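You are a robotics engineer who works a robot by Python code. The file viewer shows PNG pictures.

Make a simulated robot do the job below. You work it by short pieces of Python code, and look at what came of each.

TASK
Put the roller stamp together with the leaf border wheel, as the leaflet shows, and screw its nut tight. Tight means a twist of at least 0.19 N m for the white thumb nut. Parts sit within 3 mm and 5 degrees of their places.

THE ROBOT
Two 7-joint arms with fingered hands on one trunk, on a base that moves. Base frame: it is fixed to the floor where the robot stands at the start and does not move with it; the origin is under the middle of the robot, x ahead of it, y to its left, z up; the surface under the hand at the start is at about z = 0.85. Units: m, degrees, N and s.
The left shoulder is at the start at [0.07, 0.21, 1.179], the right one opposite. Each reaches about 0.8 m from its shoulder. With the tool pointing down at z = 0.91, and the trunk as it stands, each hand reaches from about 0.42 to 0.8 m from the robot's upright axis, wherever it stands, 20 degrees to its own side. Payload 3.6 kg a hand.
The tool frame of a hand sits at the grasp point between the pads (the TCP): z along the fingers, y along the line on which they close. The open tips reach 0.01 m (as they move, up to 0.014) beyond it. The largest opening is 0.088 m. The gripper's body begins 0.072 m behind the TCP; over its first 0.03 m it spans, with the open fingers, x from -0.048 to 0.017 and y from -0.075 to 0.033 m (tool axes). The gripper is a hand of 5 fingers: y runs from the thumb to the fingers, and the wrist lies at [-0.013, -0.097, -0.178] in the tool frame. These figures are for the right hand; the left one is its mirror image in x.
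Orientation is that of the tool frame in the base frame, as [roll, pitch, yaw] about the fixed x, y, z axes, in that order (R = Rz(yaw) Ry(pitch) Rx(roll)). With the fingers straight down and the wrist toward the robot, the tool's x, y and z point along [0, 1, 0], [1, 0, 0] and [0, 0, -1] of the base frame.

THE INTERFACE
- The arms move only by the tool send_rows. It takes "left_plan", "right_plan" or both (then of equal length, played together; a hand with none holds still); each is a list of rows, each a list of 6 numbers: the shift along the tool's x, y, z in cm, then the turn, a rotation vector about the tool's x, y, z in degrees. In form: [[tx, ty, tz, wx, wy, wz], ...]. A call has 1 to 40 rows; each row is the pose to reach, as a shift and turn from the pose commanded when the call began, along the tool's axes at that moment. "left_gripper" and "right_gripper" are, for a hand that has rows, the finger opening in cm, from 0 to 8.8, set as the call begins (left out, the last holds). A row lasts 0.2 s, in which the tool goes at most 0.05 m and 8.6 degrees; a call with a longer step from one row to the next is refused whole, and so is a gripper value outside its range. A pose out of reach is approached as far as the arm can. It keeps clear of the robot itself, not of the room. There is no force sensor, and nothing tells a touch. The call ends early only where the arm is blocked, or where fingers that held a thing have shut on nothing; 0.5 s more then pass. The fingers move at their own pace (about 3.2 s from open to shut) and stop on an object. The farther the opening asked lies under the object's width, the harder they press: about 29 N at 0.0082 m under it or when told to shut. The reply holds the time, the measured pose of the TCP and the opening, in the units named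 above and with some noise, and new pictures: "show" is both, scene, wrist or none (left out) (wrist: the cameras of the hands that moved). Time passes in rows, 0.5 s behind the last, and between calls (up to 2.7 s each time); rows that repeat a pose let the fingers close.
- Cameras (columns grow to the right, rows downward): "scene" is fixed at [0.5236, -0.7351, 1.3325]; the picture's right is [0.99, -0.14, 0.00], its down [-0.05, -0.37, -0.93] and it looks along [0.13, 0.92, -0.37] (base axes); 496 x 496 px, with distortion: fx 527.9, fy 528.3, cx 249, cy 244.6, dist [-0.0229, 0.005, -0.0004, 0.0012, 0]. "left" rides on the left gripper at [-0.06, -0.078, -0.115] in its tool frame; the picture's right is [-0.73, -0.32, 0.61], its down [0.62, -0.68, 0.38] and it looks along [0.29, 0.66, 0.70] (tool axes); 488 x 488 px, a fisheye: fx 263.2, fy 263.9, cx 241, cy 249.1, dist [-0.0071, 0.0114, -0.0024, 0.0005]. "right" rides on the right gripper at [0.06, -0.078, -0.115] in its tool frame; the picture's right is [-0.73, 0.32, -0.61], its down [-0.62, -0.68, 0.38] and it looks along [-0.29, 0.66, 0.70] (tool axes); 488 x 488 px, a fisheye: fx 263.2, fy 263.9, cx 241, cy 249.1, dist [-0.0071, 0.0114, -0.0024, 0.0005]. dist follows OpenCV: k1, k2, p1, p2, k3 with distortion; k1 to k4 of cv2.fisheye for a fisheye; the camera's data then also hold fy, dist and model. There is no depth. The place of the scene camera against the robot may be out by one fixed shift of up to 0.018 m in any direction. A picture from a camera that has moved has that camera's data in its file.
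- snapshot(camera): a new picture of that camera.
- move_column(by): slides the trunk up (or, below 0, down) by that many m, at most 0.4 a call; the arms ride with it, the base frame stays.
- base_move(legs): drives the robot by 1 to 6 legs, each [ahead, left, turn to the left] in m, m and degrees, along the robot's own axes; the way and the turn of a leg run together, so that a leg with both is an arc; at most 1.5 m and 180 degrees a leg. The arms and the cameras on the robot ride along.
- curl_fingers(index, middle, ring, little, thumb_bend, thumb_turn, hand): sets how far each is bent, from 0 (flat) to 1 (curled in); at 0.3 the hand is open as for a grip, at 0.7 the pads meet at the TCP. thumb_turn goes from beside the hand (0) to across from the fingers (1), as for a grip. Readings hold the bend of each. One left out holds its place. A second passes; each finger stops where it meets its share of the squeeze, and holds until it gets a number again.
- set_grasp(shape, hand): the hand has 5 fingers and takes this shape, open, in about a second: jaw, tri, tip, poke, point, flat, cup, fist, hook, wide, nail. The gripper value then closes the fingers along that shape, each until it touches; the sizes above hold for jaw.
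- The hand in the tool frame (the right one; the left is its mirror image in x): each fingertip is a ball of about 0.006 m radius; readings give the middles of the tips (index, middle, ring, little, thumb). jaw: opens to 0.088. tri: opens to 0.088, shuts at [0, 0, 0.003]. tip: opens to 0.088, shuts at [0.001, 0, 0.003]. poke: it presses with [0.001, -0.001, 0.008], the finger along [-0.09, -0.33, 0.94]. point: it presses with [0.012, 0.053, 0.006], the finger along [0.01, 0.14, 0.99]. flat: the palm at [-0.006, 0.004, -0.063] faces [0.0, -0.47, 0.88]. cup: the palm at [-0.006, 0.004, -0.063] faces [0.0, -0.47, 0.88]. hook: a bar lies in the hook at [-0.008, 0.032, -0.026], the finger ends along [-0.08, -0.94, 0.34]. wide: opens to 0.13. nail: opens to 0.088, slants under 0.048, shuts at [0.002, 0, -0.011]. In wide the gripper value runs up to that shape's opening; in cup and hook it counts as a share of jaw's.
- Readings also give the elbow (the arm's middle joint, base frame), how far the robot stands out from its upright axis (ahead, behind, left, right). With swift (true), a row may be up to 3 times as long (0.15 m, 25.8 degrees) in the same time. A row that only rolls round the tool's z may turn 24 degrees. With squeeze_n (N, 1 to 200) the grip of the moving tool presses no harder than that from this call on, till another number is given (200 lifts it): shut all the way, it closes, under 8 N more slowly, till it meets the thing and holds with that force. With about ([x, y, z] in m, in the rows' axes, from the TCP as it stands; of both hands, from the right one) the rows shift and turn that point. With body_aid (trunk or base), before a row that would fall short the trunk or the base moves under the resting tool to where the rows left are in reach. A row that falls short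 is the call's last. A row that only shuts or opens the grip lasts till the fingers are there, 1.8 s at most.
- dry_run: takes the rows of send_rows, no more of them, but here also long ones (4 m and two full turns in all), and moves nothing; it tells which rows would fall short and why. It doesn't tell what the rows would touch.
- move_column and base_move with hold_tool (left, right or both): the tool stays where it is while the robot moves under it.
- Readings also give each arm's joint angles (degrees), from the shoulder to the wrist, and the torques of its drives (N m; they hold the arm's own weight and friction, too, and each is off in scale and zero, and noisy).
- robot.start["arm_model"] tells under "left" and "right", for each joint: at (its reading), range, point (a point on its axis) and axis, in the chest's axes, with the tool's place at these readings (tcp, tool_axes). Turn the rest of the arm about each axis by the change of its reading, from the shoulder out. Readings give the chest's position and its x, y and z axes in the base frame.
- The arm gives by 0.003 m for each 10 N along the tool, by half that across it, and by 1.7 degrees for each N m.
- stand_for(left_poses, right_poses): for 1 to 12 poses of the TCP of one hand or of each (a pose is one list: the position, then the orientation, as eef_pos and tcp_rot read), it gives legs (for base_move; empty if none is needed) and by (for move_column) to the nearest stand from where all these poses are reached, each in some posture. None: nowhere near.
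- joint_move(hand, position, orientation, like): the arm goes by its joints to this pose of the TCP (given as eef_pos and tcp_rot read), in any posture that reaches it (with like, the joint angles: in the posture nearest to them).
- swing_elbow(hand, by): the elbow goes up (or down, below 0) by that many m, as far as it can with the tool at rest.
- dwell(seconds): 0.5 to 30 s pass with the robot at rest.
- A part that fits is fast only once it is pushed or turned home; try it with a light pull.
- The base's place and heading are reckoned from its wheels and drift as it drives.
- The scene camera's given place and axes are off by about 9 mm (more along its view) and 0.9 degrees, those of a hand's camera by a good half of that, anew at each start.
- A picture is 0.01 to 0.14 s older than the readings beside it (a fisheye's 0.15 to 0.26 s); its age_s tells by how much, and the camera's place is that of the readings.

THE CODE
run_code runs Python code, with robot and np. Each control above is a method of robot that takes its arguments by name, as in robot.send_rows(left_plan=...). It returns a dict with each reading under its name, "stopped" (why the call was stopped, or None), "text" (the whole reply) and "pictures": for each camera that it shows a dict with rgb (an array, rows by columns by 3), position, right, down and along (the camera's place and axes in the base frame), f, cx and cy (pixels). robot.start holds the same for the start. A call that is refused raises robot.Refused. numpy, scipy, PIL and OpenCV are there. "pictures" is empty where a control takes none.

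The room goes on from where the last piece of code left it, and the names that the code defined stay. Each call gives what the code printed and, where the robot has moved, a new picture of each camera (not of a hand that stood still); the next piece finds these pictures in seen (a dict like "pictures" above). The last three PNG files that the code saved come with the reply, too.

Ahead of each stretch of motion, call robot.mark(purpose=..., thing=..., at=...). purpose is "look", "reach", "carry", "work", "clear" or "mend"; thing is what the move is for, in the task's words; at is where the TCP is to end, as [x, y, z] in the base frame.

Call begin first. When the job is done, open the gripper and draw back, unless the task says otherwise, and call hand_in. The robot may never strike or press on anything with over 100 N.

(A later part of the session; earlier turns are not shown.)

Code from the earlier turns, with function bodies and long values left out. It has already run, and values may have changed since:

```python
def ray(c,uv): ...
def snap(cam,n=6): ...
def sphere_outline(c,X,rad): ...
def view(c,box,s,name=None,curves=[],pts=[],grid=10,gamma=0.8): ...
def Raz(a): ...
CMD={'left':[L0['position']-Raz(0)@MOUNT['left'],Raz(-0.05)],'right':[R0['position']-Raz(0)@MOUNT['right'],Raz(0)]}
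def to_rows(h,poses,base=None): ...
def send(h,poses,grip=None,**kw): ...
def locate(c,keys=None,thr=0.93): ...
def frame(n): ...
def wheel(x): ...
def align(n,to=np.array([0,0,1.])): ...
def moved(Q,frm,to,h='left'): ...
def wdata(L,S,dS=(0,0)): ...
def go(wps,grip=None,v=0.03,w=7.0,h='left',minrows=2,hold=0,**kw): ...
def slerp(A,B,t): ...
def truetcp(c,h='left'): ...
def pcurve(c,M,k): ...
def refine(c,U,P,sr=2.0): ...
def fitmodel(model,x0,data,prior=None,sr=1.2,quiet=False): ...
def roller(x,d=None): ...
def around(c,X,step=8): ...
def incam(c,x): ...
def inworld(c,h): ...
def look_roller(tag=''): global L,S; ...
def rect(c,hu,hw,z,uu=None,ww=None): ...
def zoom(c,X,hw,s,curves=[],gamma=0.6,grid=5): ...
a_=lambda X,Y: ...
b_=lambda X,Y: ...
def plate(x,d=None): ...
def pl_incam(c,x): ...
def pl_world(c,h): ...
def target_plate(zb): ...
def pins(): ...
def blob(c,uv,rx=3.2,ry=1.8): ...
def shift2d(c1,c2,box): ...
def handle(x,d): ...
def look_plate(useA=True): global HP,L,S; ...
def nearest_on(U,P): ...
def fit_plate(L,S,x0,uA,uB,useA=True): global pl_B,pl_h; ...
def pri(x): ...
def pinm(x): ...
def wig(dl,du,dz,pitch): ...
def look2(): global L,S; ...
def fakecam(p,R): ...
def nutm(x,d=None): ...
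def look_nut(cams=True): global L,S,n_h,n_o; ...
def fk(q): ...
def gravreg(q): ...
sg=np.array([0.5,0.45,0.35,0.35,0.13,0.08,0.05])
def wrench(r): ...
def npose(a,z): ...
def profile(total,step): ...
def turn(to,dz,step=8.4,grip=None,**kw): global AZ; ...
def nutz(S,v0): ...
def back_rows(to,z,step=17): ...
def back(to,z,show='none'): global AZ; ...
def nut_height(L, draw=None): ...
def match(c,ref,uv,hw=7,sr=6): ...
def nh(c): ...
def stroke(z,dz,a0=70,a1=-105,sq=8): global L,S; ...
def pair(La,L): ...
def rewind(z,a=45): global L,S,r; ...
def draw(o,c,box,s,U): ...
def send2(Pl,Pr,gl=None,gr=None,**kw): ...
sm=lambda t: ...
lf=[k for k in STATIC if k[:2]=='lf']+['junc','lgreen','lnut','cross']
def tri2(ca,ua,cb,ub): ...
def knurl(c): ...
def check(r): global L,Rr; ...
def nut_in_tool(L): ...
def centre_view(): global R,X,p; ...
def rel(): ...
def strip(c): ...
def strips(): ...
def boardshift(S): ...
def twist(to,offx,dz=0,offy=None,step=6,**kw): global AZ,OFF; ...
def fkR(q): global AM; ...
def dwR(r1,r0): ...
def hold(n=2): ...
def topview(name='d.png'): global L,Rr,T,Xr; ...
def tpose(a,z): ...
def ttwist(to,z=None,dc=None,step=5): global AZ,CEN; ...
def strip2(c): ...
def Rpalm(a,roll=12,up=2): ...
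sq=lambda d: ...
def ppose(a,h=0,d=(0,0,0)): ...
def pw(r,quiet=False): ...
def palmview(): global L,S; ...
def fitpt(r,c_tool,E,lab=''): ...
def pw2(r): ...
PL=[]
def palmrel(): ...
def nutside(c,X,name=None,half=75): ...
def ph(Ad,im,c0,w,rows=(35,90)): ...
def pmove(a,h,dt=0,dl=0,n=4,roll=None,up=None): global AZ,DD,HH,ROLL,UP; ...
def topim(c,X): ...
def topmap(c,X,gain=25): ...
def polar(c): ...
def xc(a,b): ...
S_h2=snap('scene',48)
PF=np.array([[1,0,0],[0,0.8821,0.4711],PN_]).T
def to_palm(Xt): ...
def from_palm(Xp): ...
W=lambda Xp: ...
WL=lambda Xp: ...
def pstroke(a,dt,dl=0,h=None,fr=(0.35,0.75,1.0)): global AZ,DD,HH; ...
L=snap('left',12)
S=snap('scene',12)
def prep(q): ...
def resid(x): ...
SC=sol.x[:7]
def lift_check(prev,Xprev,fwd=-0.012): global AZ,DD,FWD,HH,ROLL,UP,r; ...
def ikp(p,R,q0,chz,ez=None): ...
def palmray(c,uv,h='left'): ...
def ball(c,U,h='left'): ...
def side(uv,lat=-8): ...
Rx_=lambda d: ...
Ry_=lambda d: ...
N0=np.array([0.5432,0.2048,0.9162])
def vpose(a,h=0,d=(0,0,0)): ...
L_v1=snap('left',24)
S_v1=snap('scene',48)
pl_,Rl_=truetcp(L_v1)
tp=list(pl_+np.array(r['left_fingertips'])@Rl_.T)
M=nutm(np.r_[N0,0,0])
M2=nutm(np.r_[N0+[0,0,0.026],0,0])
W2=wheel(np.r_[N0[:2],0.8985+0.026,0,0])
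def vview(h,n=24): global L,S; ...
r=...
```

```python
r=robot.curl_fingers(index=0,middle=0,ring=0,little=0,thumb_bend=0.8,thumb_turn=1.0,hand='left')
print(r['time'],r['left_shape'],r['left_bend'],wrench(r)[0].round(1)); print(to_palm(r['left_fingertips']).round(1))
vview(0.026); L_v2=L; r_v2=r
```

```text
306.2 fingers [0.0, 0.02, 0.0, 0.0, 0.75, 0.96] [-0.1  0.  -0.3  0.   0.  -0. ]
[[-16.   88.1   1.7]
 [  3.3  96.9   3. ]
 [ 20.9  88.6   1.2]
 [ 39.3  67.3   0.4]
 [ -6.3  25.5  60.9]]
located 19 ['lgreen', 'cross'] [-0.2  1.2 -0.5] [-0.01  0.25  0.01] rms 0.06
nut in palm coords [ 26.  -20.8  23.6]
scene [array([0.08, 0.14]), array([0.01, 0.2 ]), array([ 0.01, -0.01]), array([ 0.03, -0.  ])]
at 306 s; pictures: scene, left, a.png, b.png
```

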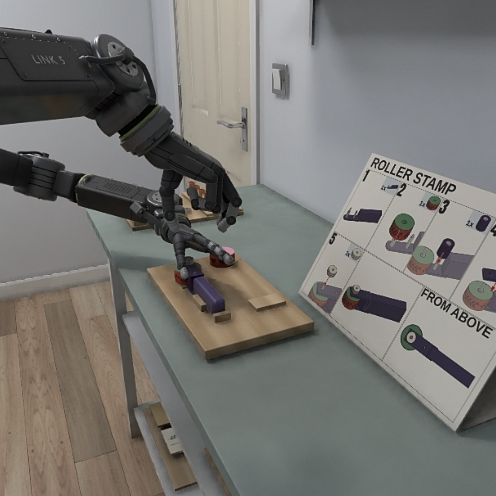

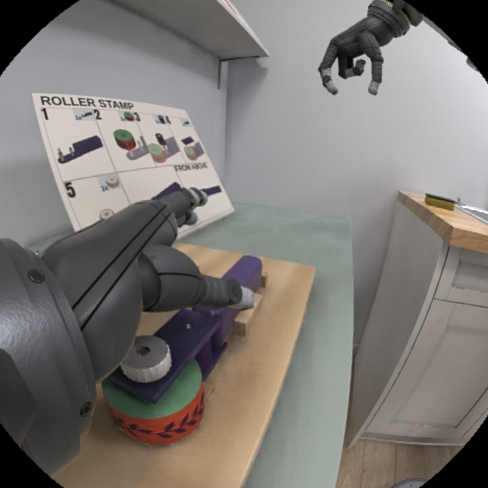

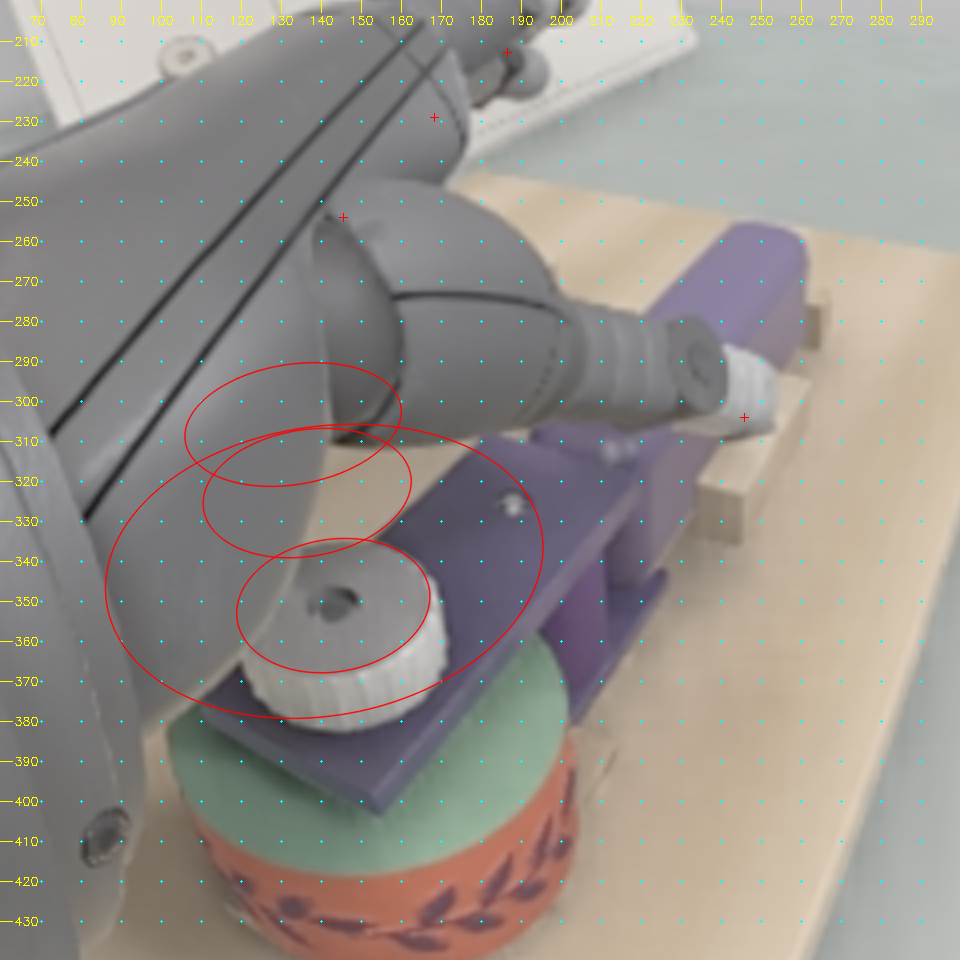

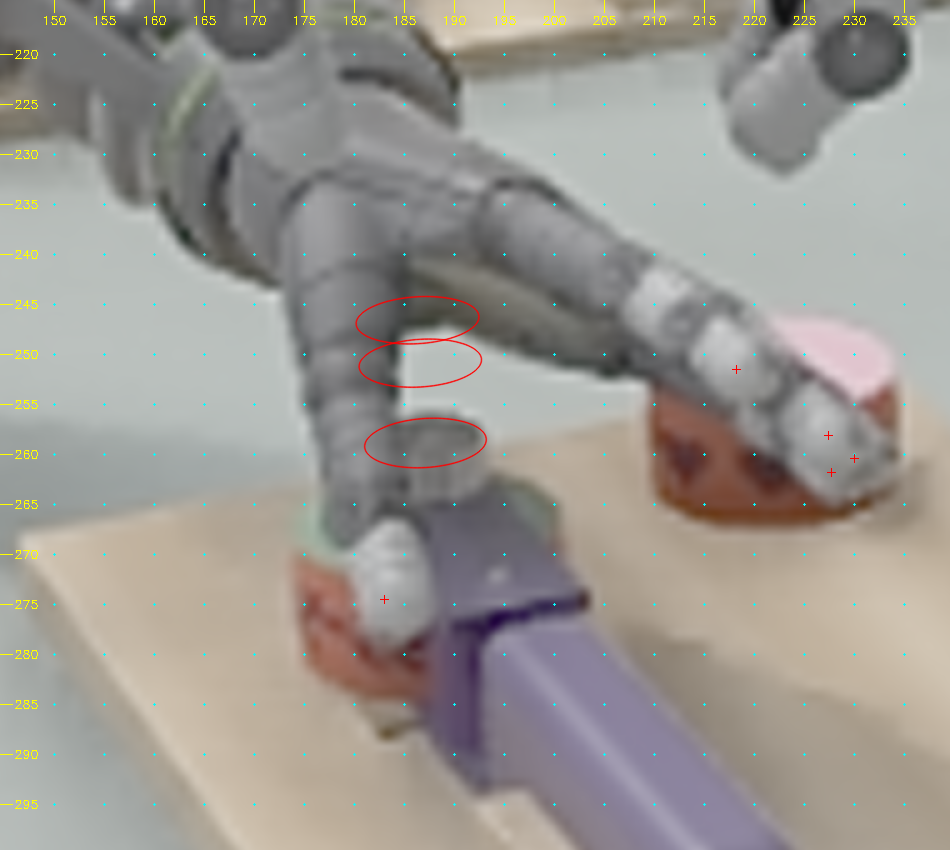

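```python
pl_,Rl_=truetcp(L_v2)
def tri_palm(uL,uS):
    t1,v1=ray(L_v2,uL); t2,v2=ray(S,np.array(uS)-[0.6,-0.8]); s=np.linalg.lstsq(np.c_[v1,-v2],t2-t1,rcond=None)[0]; X=t1+s[0]*v1
    return to_palm((X-pl_)@Rl_).round(1),np.linalg.norm(X-t2-s[1]*v2).round(4)
print('mcp',tri_palm((183,290),(179.5,251.5)),'ip',tri_palm((229,293),(181,265)),'tip',tri_palm((244,299),(183.6,274)))
Cm=np.array([-11.,-31,-2]); Mc=np.array([-9,-15,32.]); Ip=np.array([-7.5,10,53.]); Tp=np.array([-6.3,25.5,60.9])
u=(Mc-Cm)/np.linalg.norm(Mc-Cm); fl=np.array([0,u[2],-u[1]])
SP=[(Cm,11.5)]+[(Cm+u*s_+fl*o,q) for s_,o,q in [(8,0,11.8),(12,0,12),(16,0,12),(20,0,11.6),(24,0,11),(28,0,10),(32,0,8.8),(12,4,11),(16,4.5,11),(20,4.5,10.5),(24,3.5,10)]]+[(Mc,8.4)]+[(Mc+(Ip-Mc)*f,7.2) for f in np.linspace(0.2,1,9)]+[(Ip+(Tp-Ip)*f,7) for f in (0.5,1)]
WL=lambda Xp: pl_+from_palm(Xp)@Rl_.T
view(L_v2,(110,220,270,340),6,'a.png',[sphere_outline(L_v2,WL(c_),q/1000) for c_,q in SP[::2]],gamma=0.5,grid=10)
view(S,(160,220,210,290),12,'b.png',[sphere_outline(S,WL(c_),q/1000) for c_,q in SP[::2]],gamma=0.45,grid=5)
def cyl(X,c0,rad):
    d=X-c0; rho=np.hypot(d[0],d[1]); a_=max(rho-rad,0); b_=max(d[2],0); return np.hypot(a_,b_),np.degrees(np.arctan2(a_,b_)),np.degrees(np.arctan2(d[1],d[0]))
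hd=np.array([np.cos(np.radians(-73.5)),np.sin(np.radians(-73.5)),0]); hl=np.array([-hd[1],hd[0],0])
def box(X): d=X-N0*1000; return np.linalg.norm([max(abs(d@hd-20.6)-34.3,0),max(abs(d@hl)-13.8,0),max(d[2]+11.8,0)])
for NPt in ([9,-20,5],[9,-17,5],[9,-14,5],[9,-10,5],[7,-14,3]):
  NP=np.array(NPt,float)
  for a in (-52,-72):
    p,R=vpose(a); Xs=[((p+R@from_palm(c_))*1000,q) for c_,q in SP]
    k=np.argmin([cyl(X,N0*1000,11.8)[0]-q for X,q in Xs]); g,th_,az_=cyl(Xs[k][0],N0*1000,11.8)
    print(NPt,a,'nut gap %.1f theta %.0f az-rel %.0f'%(g-Xs[k][1],th_,(az_-a+180)%360-180),'plate %.1f wheel %.1f board %.1f'%(min(box(X)-q for X,q in Xs),min(cyl(X,N0*1000-[0,0,17.7],26)[0]-q for X,q in Xs),min(X[2]-q-867.4 for X,q in Xs)),
      'hand edge-plate %.1f wheel %.1f'%(min(box((p+R@from_palm([26,y,-5]))*1000)-7 for y in range(-35,15,3)),min(cyl((p+R@from_palm([26,y,-5]))*1000,N0*1000-[0,0,17.7],26)[0]-7 for y in range(-35,15,3))))
```

```text
mcp (array([-8.3, -9.5, 18. ]), np.float64(0.0067)) ip (array([-9.9, 14.9, 43.5]), np.float64(0.0051)) tip (array([-6.7, 28.4, 59.1]), np.float64(0.0029))
[9, -20, 5] -52 nut gap -1.0 theta 43 az-rel -104 plate 5.7 wheel 4.8 board 15.5 hand edge-plate -0.4 wheel 5.0
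[9, -20, 5] -72 nut gap -1.0 theta 43 az-rel -104 plate 6.6 wheel 4.8 board 15.5 hand edge-plate 0.9 wheel 5.0
[9, -17, 5] -52 nut gap -0.4 theta 47 az-rel -112 plate 6.3 wheel 4.5 board 15.4 hand edge-plate -0.4 wheel 4.8
[9, -17, 5] -72 nut gap -0.4 theta 47 az-rel -112 plate 6.5 wheel 4.5 board 15.4 hand edge-plate 0.9 wheel 4.8
[9, -14, 5] -52 nut gap 0.4 theta 52 az-rel -104 plate 6.9 wheel 4.3 board 15.2 hand edge-plate -0.4 wheel 4.8
[9, -14, 5] -72 nut gap 0.4 theta 52 az-rel -104 plate 6.4 wheel 4.3 board 15.2 hand edge-plate 0.9 wheel 4.8
[9, -10, 5] -52 nut gap 1.3 theta 57 az-rel -114 plate 7.6 wheel 4.3 board 15.0 hand edge-plate -0.3 wheel 4.8
[9, -10, 5] -72 nut gap 1.3 theta 57 az-rel -114 plate 6.3 wheel 4.3 board 15.0 hand edge-plate 0.9 wheel 4.8
[7, -14, 3] -52 nut gap -1.6 theta 47 az-rel -110 plate 4.7 wheel 1.9 board 12.4 hand edge-plate -3.1 wheel 2.0
[7, -14, 3] -72 nut gap -1.6 theta 47 az-rel -110 plate 4.2 wheel 1.9 board 12.4 hand edge-plate -1.0 wheel 2.0
at 306 s; pictures: a.png, b.png
```

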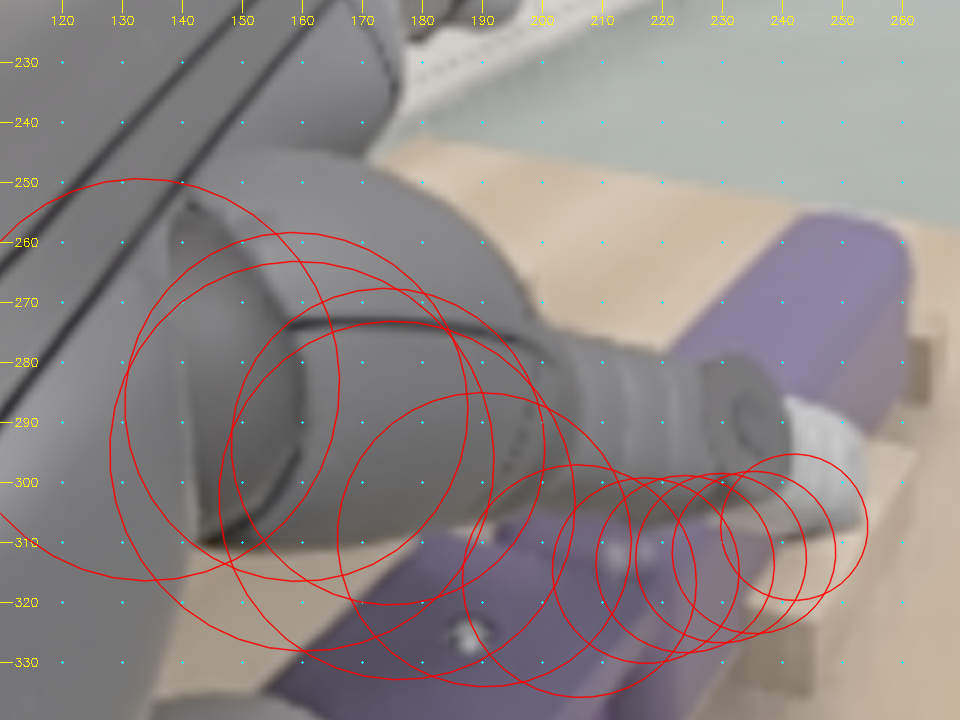

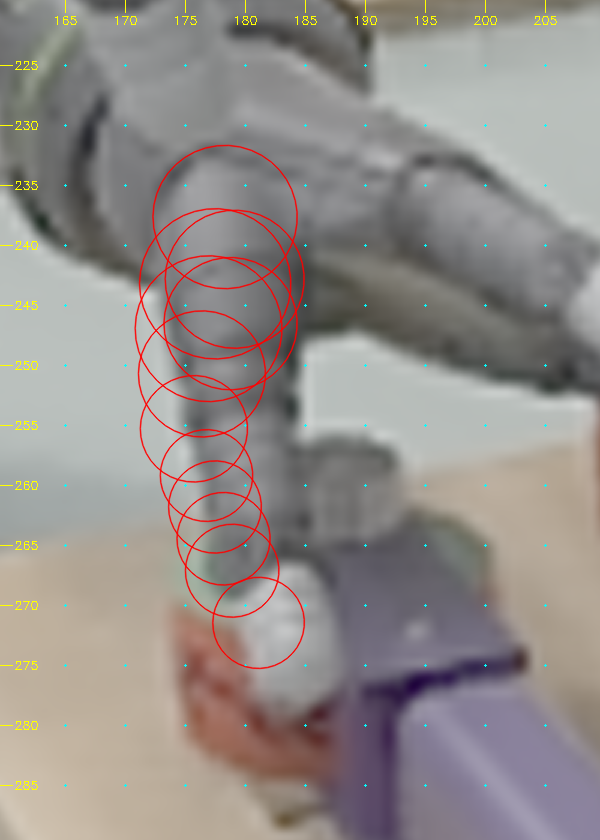

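```python
Cm=np.array([-10.,-29.5,-3]); Mc=np.array([-7.5,-3.5,24.]); Ip=np.array([-7,15.5,46.]); Tp=np.array([-5.8,29,58.5])
u=(Mc-Cm)/np.linalg.norm(Mc-Cm); fl=np.array([0,u[2],-u[1]])
SP=[(Cm,10)]+[(Cm+u*s_+fl*o,q) for s_,o,q in [(8,0,10.5),(12,0,10.8),(16,0,10.8),(20,0,10.6),(24,0,10.2),(28,0,9.6),(32,0,8.8),(12,4,10.5),(16,4.5,10.5),(20,4.5,10.5),(24,3.5,10)]]+[(Mc,8.4)]+[(Mc+(Ip-Mc)*f,7.2) for f in np.linspace(0.2,1,9)]+[(Ip+(Tp-Ip)*f,7) for f in (0.5,1)]
view(L_v2,(110,220,270,340),6,'a.png',[sphere_outline(L_v2,WL(c_),q/1000) for c_,q in SP[::2]],gamma=0.5,grid=10)
view(S,(160,220,210,290),12,'b.png',[sphere_outline(S,WL(c_),q/1000) for c_,q in SP[::2]],gamma=0.45,grid=5)
for VROLL in (38,42,45):
 for NPt in ([8.5,-17,2],[8.5,-13,2],[8.5,-9,2],[8.5,-5,2]):
  NP=np.array(NPt,float)
  for a in (-56,-74):
    p,R=vpose(a); Xs=[((p+R@from_palm(c_))*1000,q) for c_,q in SP]
    k=np.argmin([cyl(X,N0*1000,11.8)[0]-q for X,q in Xs]); g,th_,az_=cyl(Xs[k][0],N0*1000,11.8)
    Wp=lambda X:(p+R@from_palm(X))*1000
    print(VROLL,NPt,a,'nut gap %.1f theta %.0f az-rel %.0f'%(g-Xs[k][1],th_,(az_-a+180)%360-180),'plate %.1f wheel %.1f board %.1f'%(min(box(X)-q for X,q in Xs),min(cyl(X,N0*1000-[0,0,17.7],26)[0]-q for X,q in Xs),min(X[2]-q-867.4 for X,q in Xs)),
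      'edge-plate %.1f wheel %.1f'%(min(box(Wp([26,y,-6]))-7 for y in range(-35,15,3)),min(cyl(Wp([26,y,-6]),N0*1000-[0,0,17.7],26)[0]-7 for y in range(-35,15,3))),'ring %.1f'%min(box(Wp([15+6*f,15+74*f,-9+10.5*f]))-7 for f in np.linspace(0,1,12)),'ringtip z %.1f'%(Wp([21,88.6,1.2])[2]-6-916.2))
```

```text
38 [8.5, -17, 2] -56 nut gap -2.6 theta 47 az-rel -96 plate 0.2 wheel 3.1 board 8.5 edge-plate 0.0 wheel 5.3 ring 12.5 ringtip z -7.5
38 [8.5, -17, 2] -74 nut gap -2.6 theta 47 az-rel -96 plate 4.0 wheel 3.1 board 8.5 edge-plate 1.3 wheel 5.3 ring 8.7 ringtip z -7.5
38 [8.5, -13, 2] -56 nut gap -2.5 theta 45 az-rel -89 plate 1.1 wheel 2.3 board 8.3 edge-plate 0.0 wheel 5.3 ring 11.9 ringtip z -7.7
38 [8.5, -13, 2] -74 nut gap -2.5 theta 45 az-rel -89 plate 3.8 wheel 2.3 board 8.3 edge-plate 1.3 wheel 5.3 ring 8.0 ringtip z -7.7
38 [8.5, -9, 2] -56 nut gap -2.4 theta 48 az-rel -102 plate 2.0 wheel 1.2 board 8.1 edge-plate 0.1 wheel 5.2 ring 11.2 ringtip z -8.0
38 [8.5, -9, 2] -74 nut gap -2.4 theta 48 az-rel -102 plate 3.6 wheel 1.2 board 8.1 edge-plate 1.3 wheel 5.2 ring 7.3 ringtip z -8.0
38 [8.5, -5, 2] -56 nut gap -1.6 theta 54 az-rel -114 plate 3.1 wheel 0.2 board 7.9 edge-plate 0.0 wheel 5.3 ring 10.6 ringtip z -8.2
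38 [8.5, -5, 2] -74 nut gap -1.6 theta 54 az-rel -114 plate 3.5 wheel 0.2 board 7.9 edge-plate 1.3 wheel 5.3 ring 6.8 ringtip z -8.2
42 [8.5, -17, 2] -56 nut gap -2.0 theta 40 az-rel -96 plate 1.7 wheel 5.0 board 11.8 edge-plate -1.3 wheel 4.0 ring 11.8 ringtip z -8.2
42 [8.5, -17, 2] -74 nut gap -2.0 theta 40 az-rel -96 plate 5.3 wheel 5.0 board 11.8 edge-plate 0.1 wheel 4.0 ring 8.0 ringtip z -8.2
42 [8.5, -13, 2] -56 nut gap -2.0 theta 60 az-rel -99 plate 2.5 wheel 4.3 board 11.6 edge-plate -1.3 wheel 4.0 ring 11.2 ringtip z -8.4
42 [8.5, -13, 2] -74 nut gap -2.0 theta 60 az-rel -99 plate 5.1 wheel 4.3 board 11.6 edge-plate 0.1 wheel 4.0 ring 7.2 ringtip z -8.4
42 [8.5, -9, 2] -56 nut gap -1.8 theta 40 az-rel -103 plate 3.4 wheel 3.2 board 11.4 edge-plate -1.2 wheel 3.9 ring 10.5 ringtip z -8.7
42 [8.5, -9, 2] -74 nut gap -1.8 theta 40 az-rel -103 plate 4.9 wheel 3.2 board 11.4 edge-plate 0.1 wheel 3.9 ring 6.6 ringtip z -8.7
42 [8.5, -5, 2] -56 nut gap -1.1 theta 47 az-rel -115 plate 4.3 wheel 2.3 board 11.2 edge-plate -1.3 wheel 4.0 ring 9.9 ringtip z -8.9
42 [8.5, -5, 2] -74 nut gap -1.1 theta 47 az-rel -115 plate 4.7 wheel 2.3 board 11.2 edge-plate 0.1 wheel 4.0 ring 6.1 ringtip z -8.9
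45 [8.5, -17, 2] -56 nut gap -1.7 theta 51 az-rel -87 plate 2.9 wheel 6.4 board 14.4 edge-plate -2.3 wheel 3.1 ring 11.3 ringtip z -8.7
45 [8.5, -17, 2] -74 nut gap -1.7 theta 51 az-rel -87 plate 6.2 wheel 6.4 board 14.4 edge-plate -0.8 wheel 3.1 ring 7.4 ringtip z -8.7
45 [8.5, -13, 2] -56 nut gap -1.6 theta 53 az-rel -99 plate 3.6 wheel 5.8 board 14.2 edge-plate -2.3 wheel 3.0 ring 10.6 ringtip z -9.0
45 [8.5, -13, 2] -74 nut gap -1.6 theta 53 az-rel -99 plate 6.0 wheel 5.8 board 14.2 edge-plate -0.8 wheel 3.0 ring 6.6 ringtip z -9.0
45 [8.5, -9, 2] -56 nut gap -1.4 theta 35 az-rel -103 plate 4.4 wheel 4.7 board 14.0 edge-plate -2.2 wheel 3.0 ring 10.0 ringtip z -9.2
45 [8.5, -9, 2] -74 nut gap -1.4 theta 35 az-rel -103 plate 5.9 wheel 4.7 board 14.0 edge-plate -0.8 wheel 3.0 ring 6.0 ringtip z -9.2
45 [8.5, -5, 2] -56 nut gap -0.8 theta 59 az-rel -107 plate 5.2 wheel 3.9 board 13.8 edge-plate -2.3 wheel 3.0 ring 9.3 ringtip z -9.4
45 [8.5, -5, 2] -74 nut gap -0.8 theta 59 az-rel -107 plate 5.7 wheel 3.9 board 13.8 edge-plate -0.8 wheel 3.0 ring 5.5 ringtip z -9.4
at 306 s; pictures: a.png, b.png
```

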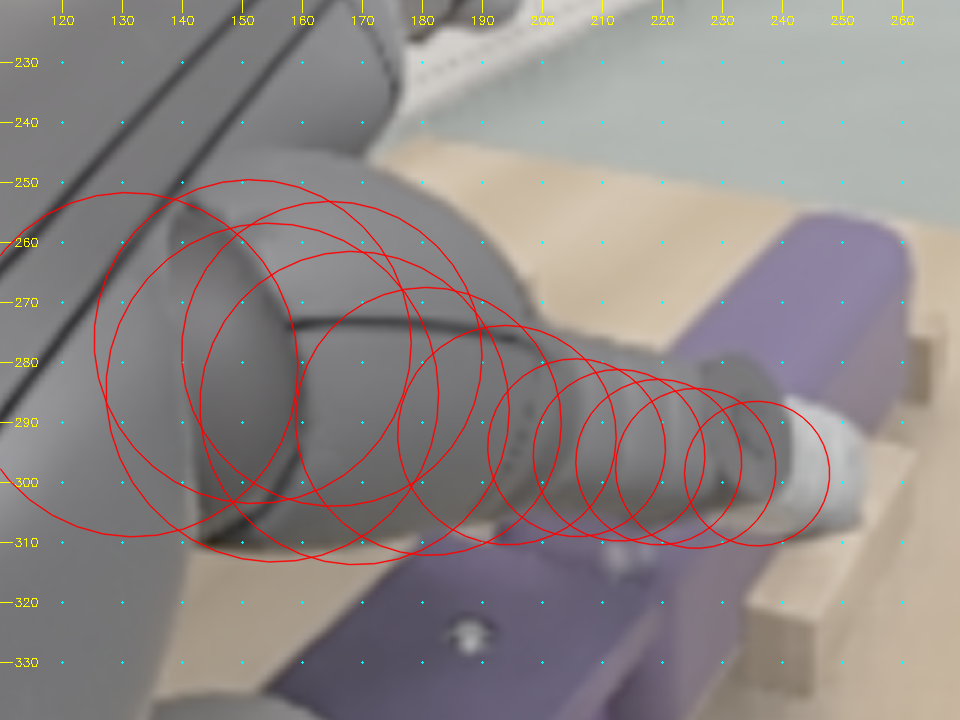

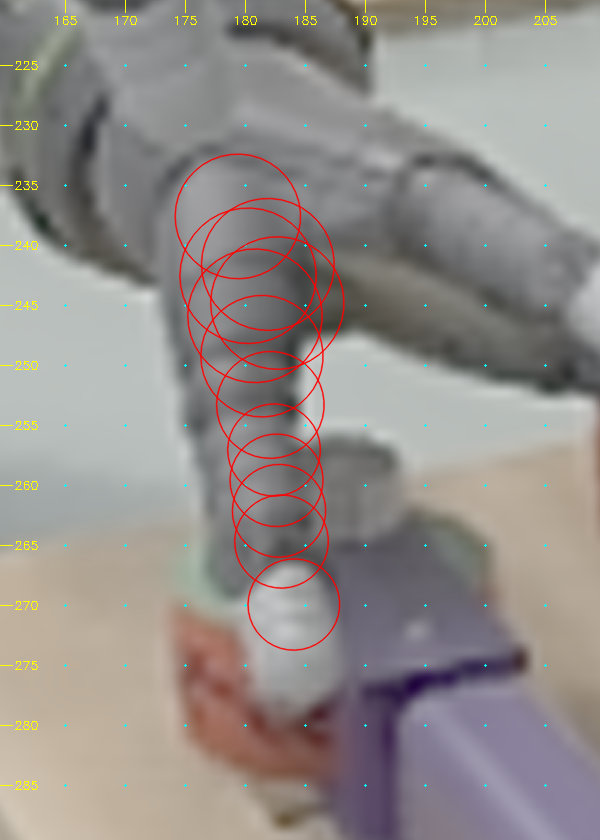

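```python
VROLL=41; VUP=3; NP=np.array([7.5,-15,4.5]); AZ=-53
def vw(q):
    e,J,B,rad=prep(q)
    A=np.r_[-(1+SC)[:,None]*J.T/sg[:,None],np.diag(1/np.array([100,100,100,0.3,0.3,0.15]))]; w=np.linalg.lstsq(A,np.r_[e/sg,np.zeros(6)],rcond=None)[0]
    f=B[:,1]*[1,1,0]; f/=np.linalg.norm(f); l=np.array([-f[1],f[0],0]); cop=np.array([-w[4],w[3],0])/max(w[2],3)*1000
    R=B@PF.T; F=np.array([w[:3]@l,w[:3]@f,w[2]])
    print(q['time'],q['stopped'],'az %.1f'%np.degrees(np.arctan2(f[1],f[0])),'F on hand (lat,fwd,up)',F.round(1),'cop',np.round([cop@l,cop@f],1),'nut',to_palm((N0-np.array(q['left_eef_pos']))@R).round(1),'thumb',to_palm(q['left_fingertips'][4]).round(1),'lag %.1f'%(1000*np.linalg.norm(CMD['left'][0]-np.array(q['left_eef_pos']))))
    return F
robot.mark(purpose='reach',thing='white thumb nut',at=[float(v) for v in vpose(AZ,0)[0]])
VD=np.array([-0.0004,0.001,0]); VH=-0.007
r=send('left',[vpose(AZ,h,Raz(AZ)@VD*f) for h,f in ((0.019,0),(0.010,0),(0.003,0),(-0.002,0.3),(-0.0055,0.8),(-0.007,1))],show='none'); vw(r)
vview(0.0); VS=[(r,L,S)]
```

```text
t 308.1 stopped None cmd [0.5333 0.1426 0.8803] pos [0.5338, 0.143, 0.8822] [148.2, 40.7, 34.4] w 0.0735
   tips [[-0.01, 0.0809, -0.02], [0.0091, 0.0889, -0.0171], [0.0269, 0.0816, -0.0202], [0.0452, 0.0642, -0.0306], [-0.01, -0.0047, 0.0005]] bend [0.0, 0.0, 0.0, 0.0, 0.8, 0.77]
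   tq [9.07, 3.51, 2.84, 2.59, 0.03, -0.15, 0.01] q [41.5, 49.3, -57.1, 80.5, 140.6, -43.6, -47.3]
308.1 None az -53.2 F on hand (lat,fwd,up) [ 2.4 -0.7  4.4] cop [12.  11.4] nut [  4.2 -16.    1. ] thumb [-16.   22.2  60.1] lag 2.0
located 24 ['lgreen', 'lnut', 'cross'] [-0.8  1.3 -0.3] [-0.1   0.11 -0.02] rms 0.07
nut in palm coords [  3.2 -14.5   0.9]
scene [array([0.12, 0.15]), array([-0.08, -0.67]), array([ 0.01, -0.01]), array([0.01, 0.  ])]
at 308 s; pictures: scene, left, a.png, b.png
```

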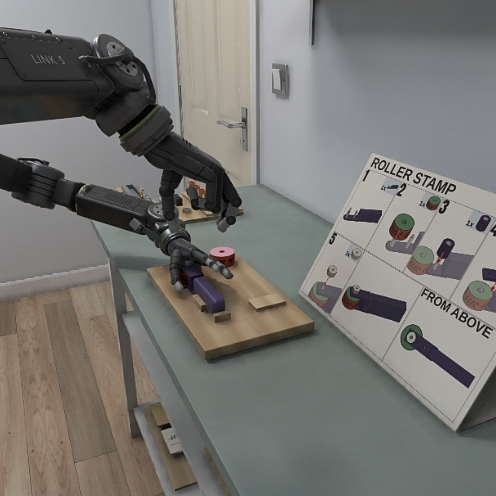

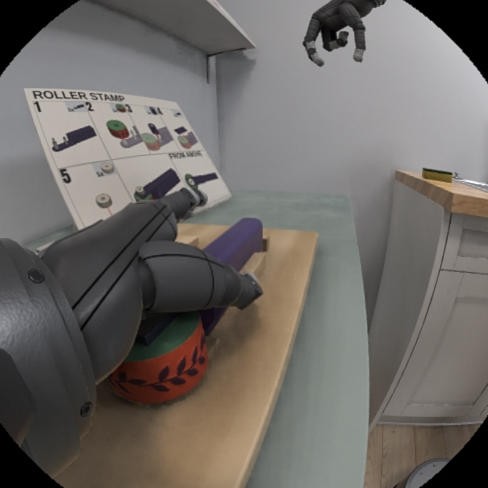

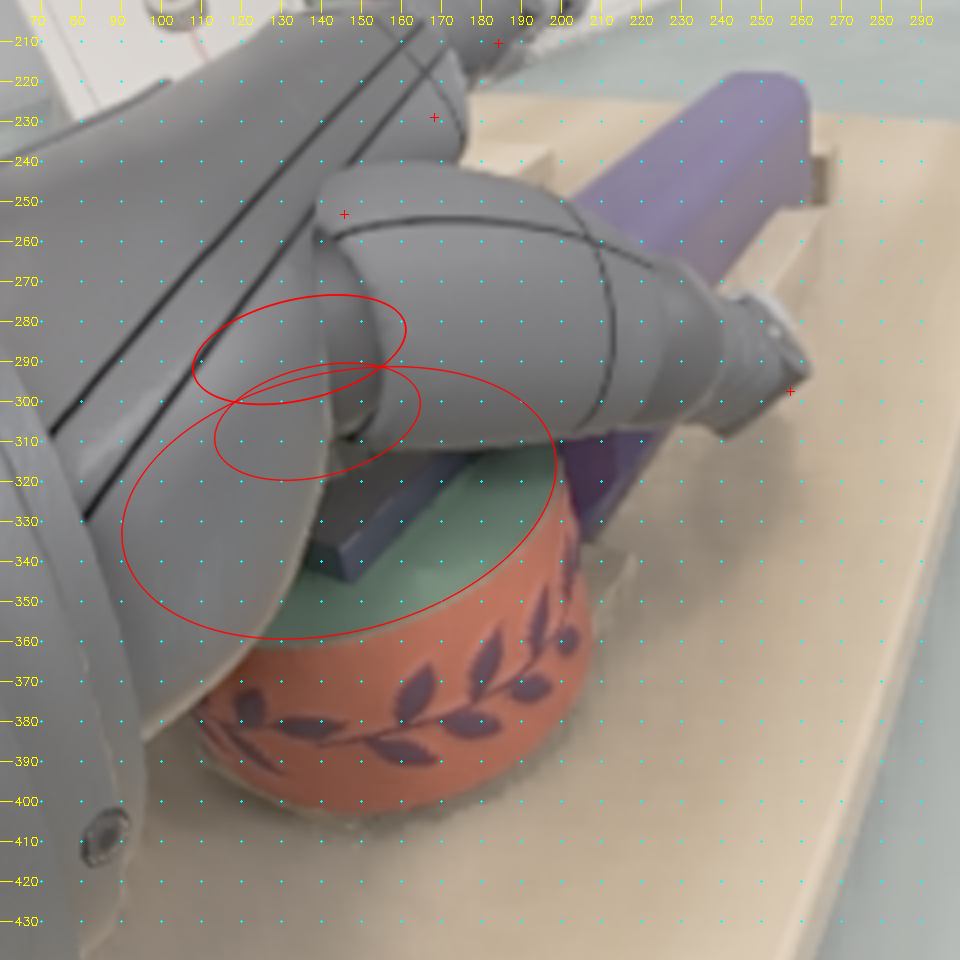

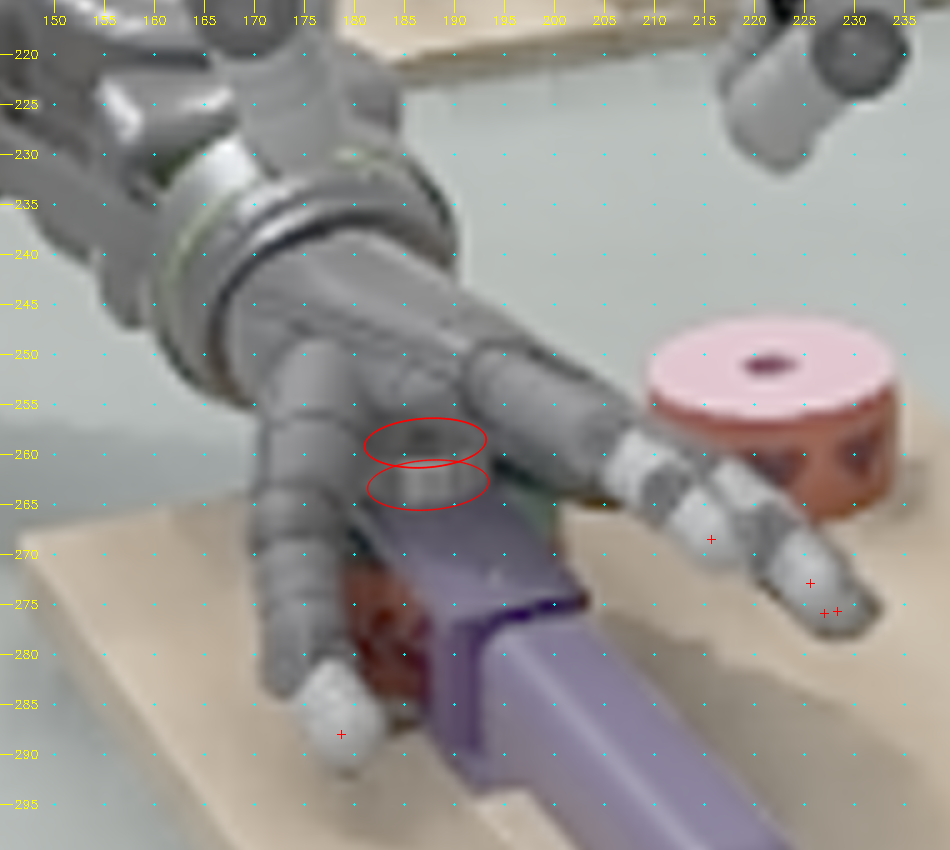

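```python
pl_,Rl_=truetcp(L)
def tri_palm(uL,uS):
    t1,v1=ray(L,uL); t2,v2=ray(S,np.array(uS)-[0.3,0]); s=np.linalg.lstsq(np.c_[v1,-v2],t2-t1,rcond=None)[0]; X=t1+s[0]*v1
    return to_palm((X-pl_)@Rl_).round(1),np.linalg.norm(X-t2-s[1]*v2).round(4)
print('mcp',tri_palm((219,285),(174.3,266)),'ip',tri_palm((246,290),(174.5,280)))
Cm=np.array([-10.,-29.5,-3]); Mc=tri_palm((219,285),(174.3,266))[0]; Ip=tri_palm((246,290),(174.5,280))[0]; Tp=to_palm(r['left_fingertips'][4])
print(np.linalg.norm(Mc-Cm),np.linalg.norm(Ip-Mc),np.linalg.norm(Tp-Ip))
u=(Mc-Cm)/np.linalg.norm(Mc-Cm); fl=np.array([0,1,0])-u*u[1]; fl/=np.linalg.norm(fl)
SP=[(Cm,10)]+[(Cm+u*s_+fl*o,q) for s_,o,q in [(8,0,10.5),(12,0,10.8),(16,0,10.8),(20,0,10.6),(24,0,10.2),(28,0,9.6),(32,0,8.8),(12,4,10.5),(16,4.5,10.5),(20,4.5,10.5),(24,3.5,10)]]+[(Mc,8.4)]+[(Mc+(Ip-Mc)*f,7.2) for f in np.linspace(0.2,1,9)]+[(Ip+(Tp-Ip)*f,7) for f in (0.5,1)]
WL=lambda Xp: pl_+from_palm(Xp)@Rl_.T
Xs=[(WL(c_)*1000,q) for c_,q in SP]
print('nut',np.round([cyl(X,N0*1000,11.8)[0]-q for X,q in Xs],1)); print('plate %.1f wheel %.1f board %.1f'%(min(box(X)-q for X,q in Xs),min(cyl(X,N0*1000-[0,0,17.7],26)[0]-q for X,q in Xs),min(X[2]-q-867.4 for X,q in Xs)))
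view(L,(110,220,270,350),6,'a.png',[sphere_outline(L,WL(c_),q/1000) for c_,q in SP[::2]],gamma=0.5,grid=10)
view(S,(160,235,215,295),14,'b.png',[],gamma=0.4,grid=5)
print(r['text'][:520])
```

```text
mcp (array([-22.2, -10.4,  26.3]), np.float64(0.0005)) ip (array([-20.3,   9.3,  45.6]), np.float64(0.005))
37.04240812906202 27.643986687885672 19.912334612514282
nut [ 2.1 -0.6 -1.1 -0.3  1.5  4.2  7.6 11.4 -1.8 -1.7 -0.3  2.9 15.9 20.  21.5 23.2 24.9 26.6 28.4 30.3 32.2 34.1 40.4 46.8]
plate 7.2 wheel 9.1 board 11.3
time: 308.1
left_eef_pos: [0.5338, 0.143, 0.8822]
left_tcp_rot: [148.2, 40.7, 34.4]
left_width: 0.0735
left_shape: fingers
left_bend: [0.0, 0.0, 0.0, 0.0, 0.8, 0.77]
left_fingertips: [[-0.01, 0.0809, -0.02], [0.0091, 0.0889, -0.0171], [0.0269, 0.0816, -0.0202], [0.0452, 0.0642, -0.0306], [-0.01, -0.0047, 0.0005]]
left_joint angles: [41.5, 49.3, -57.1, 80.5, 140.6, -43.6, -47.3]
left_joint torques: [9.07, 3.51, 2.84, 2.59, 0.03, -0.15, 0.01]
left_elbow: [0.2266, 0.4259, 1.0229]
right_eef_pos: [0.554, -0.1249, 1.1093
at 308 s; pictures: a.png, b.png
```

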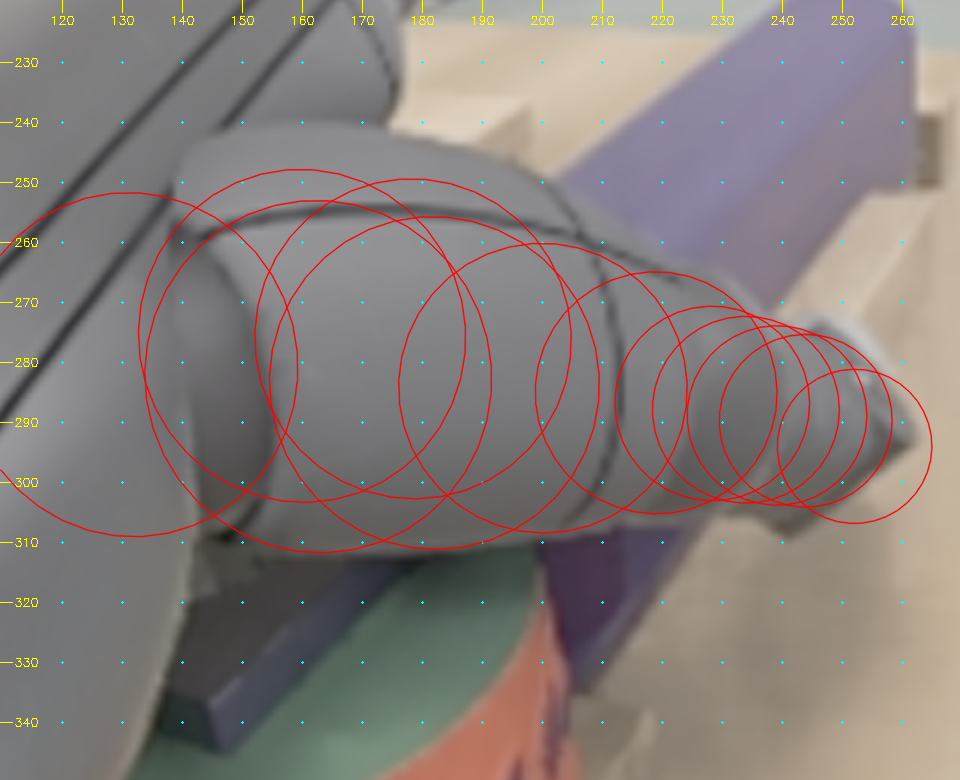

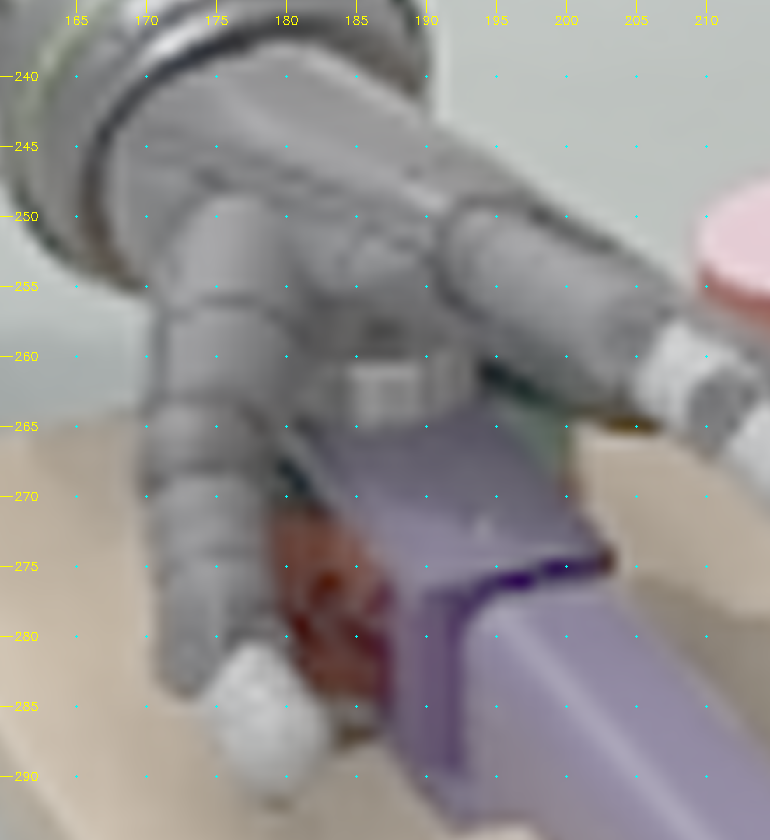

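```python
robot.mark(purpose='work',thing='white thumb nut',at=[float(v) for v in vpose(-74,0)[0]])
r=robot.curl_fingers(thumb_bend=0.7,thumb_turn=1.0,hand='left'); print(r['left_bend']); vw(r)
vview(0.0); VS.append((r,L,S))
```

```text
[0.0, 0.0, 0.0, 0.01, 0.13, 1.0]
309.6 None az -53.0 F on hand (lat,fwd,up) [-5.8 -2.  17.2] cop [-13.5  -6.5] nut [  8.2 -16.7   2.8] thumb [-6.6 15.4 67.3] lag 6.1
located 24 ['lgreen', 'lnut', 'cross'] [-0.5  2.1 -0.2] [-0.55  0.56 -0.07] rms 0.37
nut in palm coords [  7.7 -14.7   3. ]
scene [array([0.59, 0.04]), array([-0.05, -0.5 ]), array([ 0.03, -0.04]), array([ 0.01, -0.  ])]
at 310 s; pictures: scene, left, a.png, b.png
```

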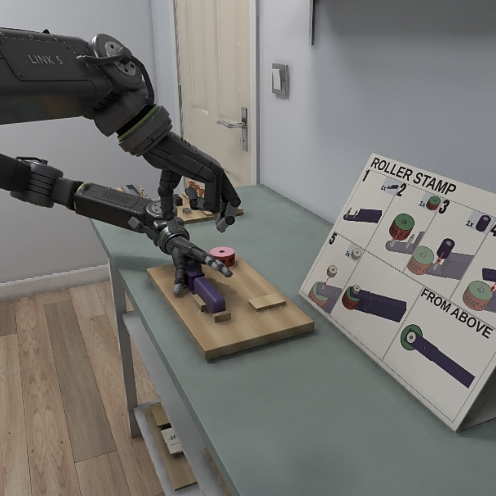

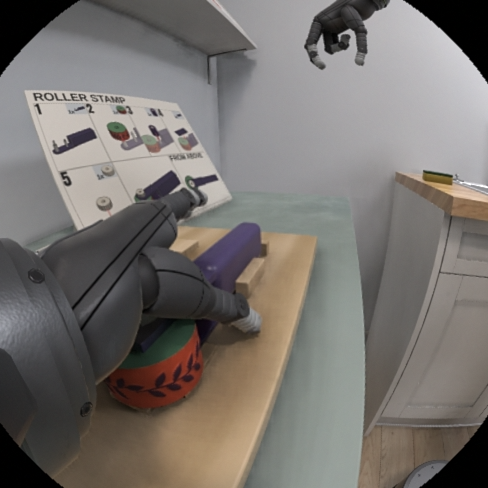

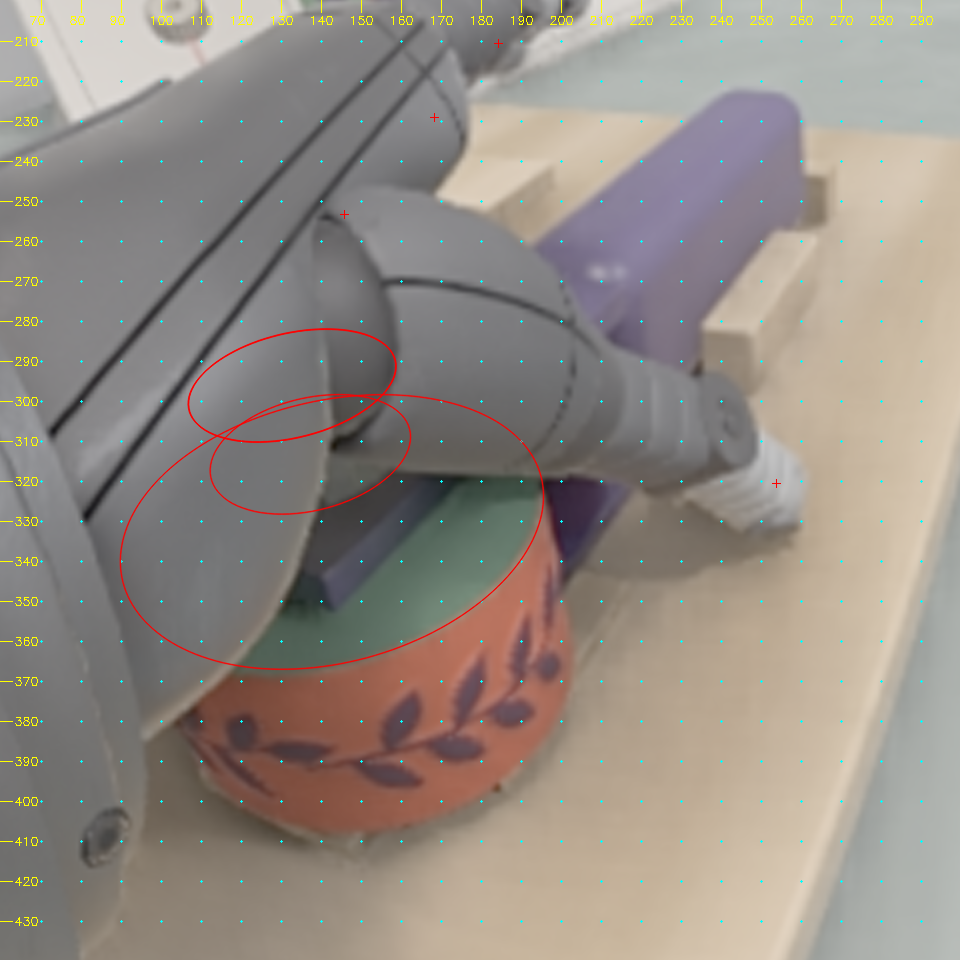

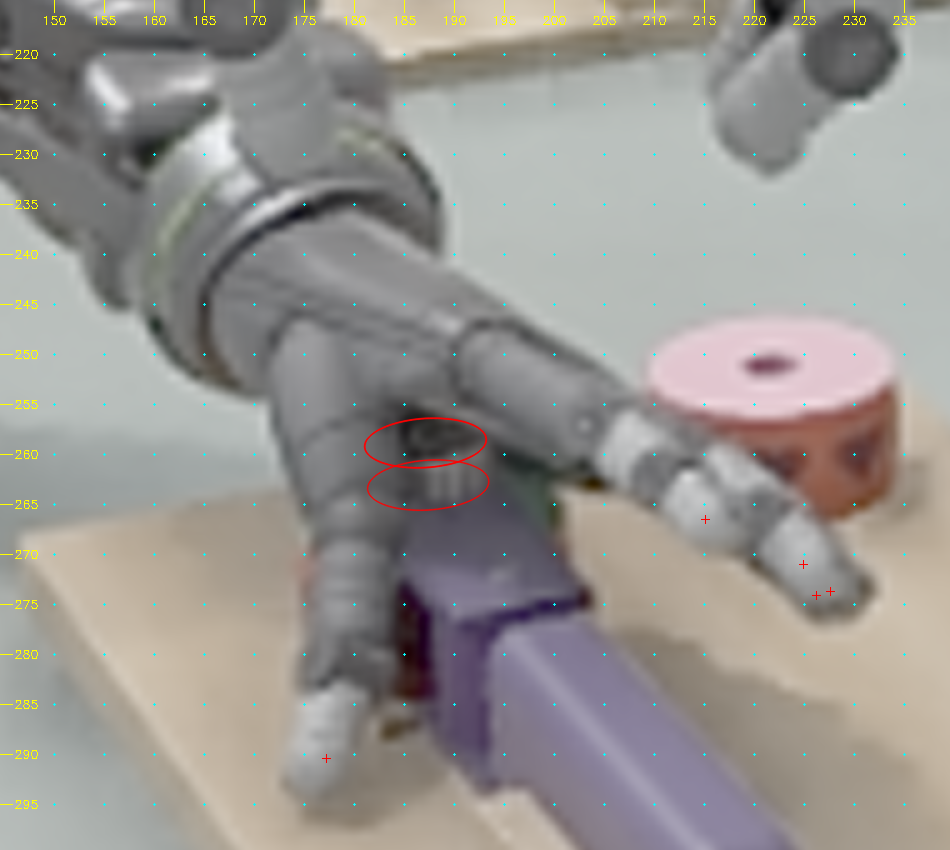

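```python
def vmove(a,h,d,n=4,roll=None):
    global AZ,VH,VD,VROLL,r
    d=np.array(d,float); r0=VROLL; r1=r0 if roll is None else roll; P_=[]
    for f in sm(np.arange(1,n+1)/n):
        VROLL=r0+(r1-r0)*f; a_=AZ+(a-AZ)*f; P_.append(vpose(a_,VH+(h-VH)*f,Raz(a_)@(VD+(d-VD)*f)))
    r=robot.send_rows(left_plan=to_rows('left',P_),show='none'); CMD['left']=list(P_[-1]); AZ,VH,VD=a,h,d; PL.append(r); F=vw(r); print(r['left_bend'],r['left_tcp_rot'])
    assert r['stopped'] is None, r['stopped']
    return F
vmove(-53,-0.0235,[-0.003,0.003,0],n=6,roll=43)
vview(0.0); VS.append((r,L,S))
```

```text
311.5 None az -52.8 F on hand (lat,fwd,up) [-0.4 -3.3 51. ] cop [-12.   -3.3] nut [  7.  -14.8   2.7] thumb [-12.1  15.8  67.3] lag 19.0
[0.0, 0.0, 0.0, 0.01, 0.14, 1.0] [150.4, 40.2, 36.2]
located 24 ['lgreen', 'lnut', 'cross'] [-0.6  1.6 -0.4] [-0.12  0.01 -0.2 ] rms 0.1
nut in palm coords [  7.9 -15.    2.5]
scene [array([0.66, 0.11]), array([-0.07, -0.35]), array([ 0.04, -0.06]), array([-0.01, -0.  ])]
at 312 s; pictures: scene, right, left, a.png, b.png
```

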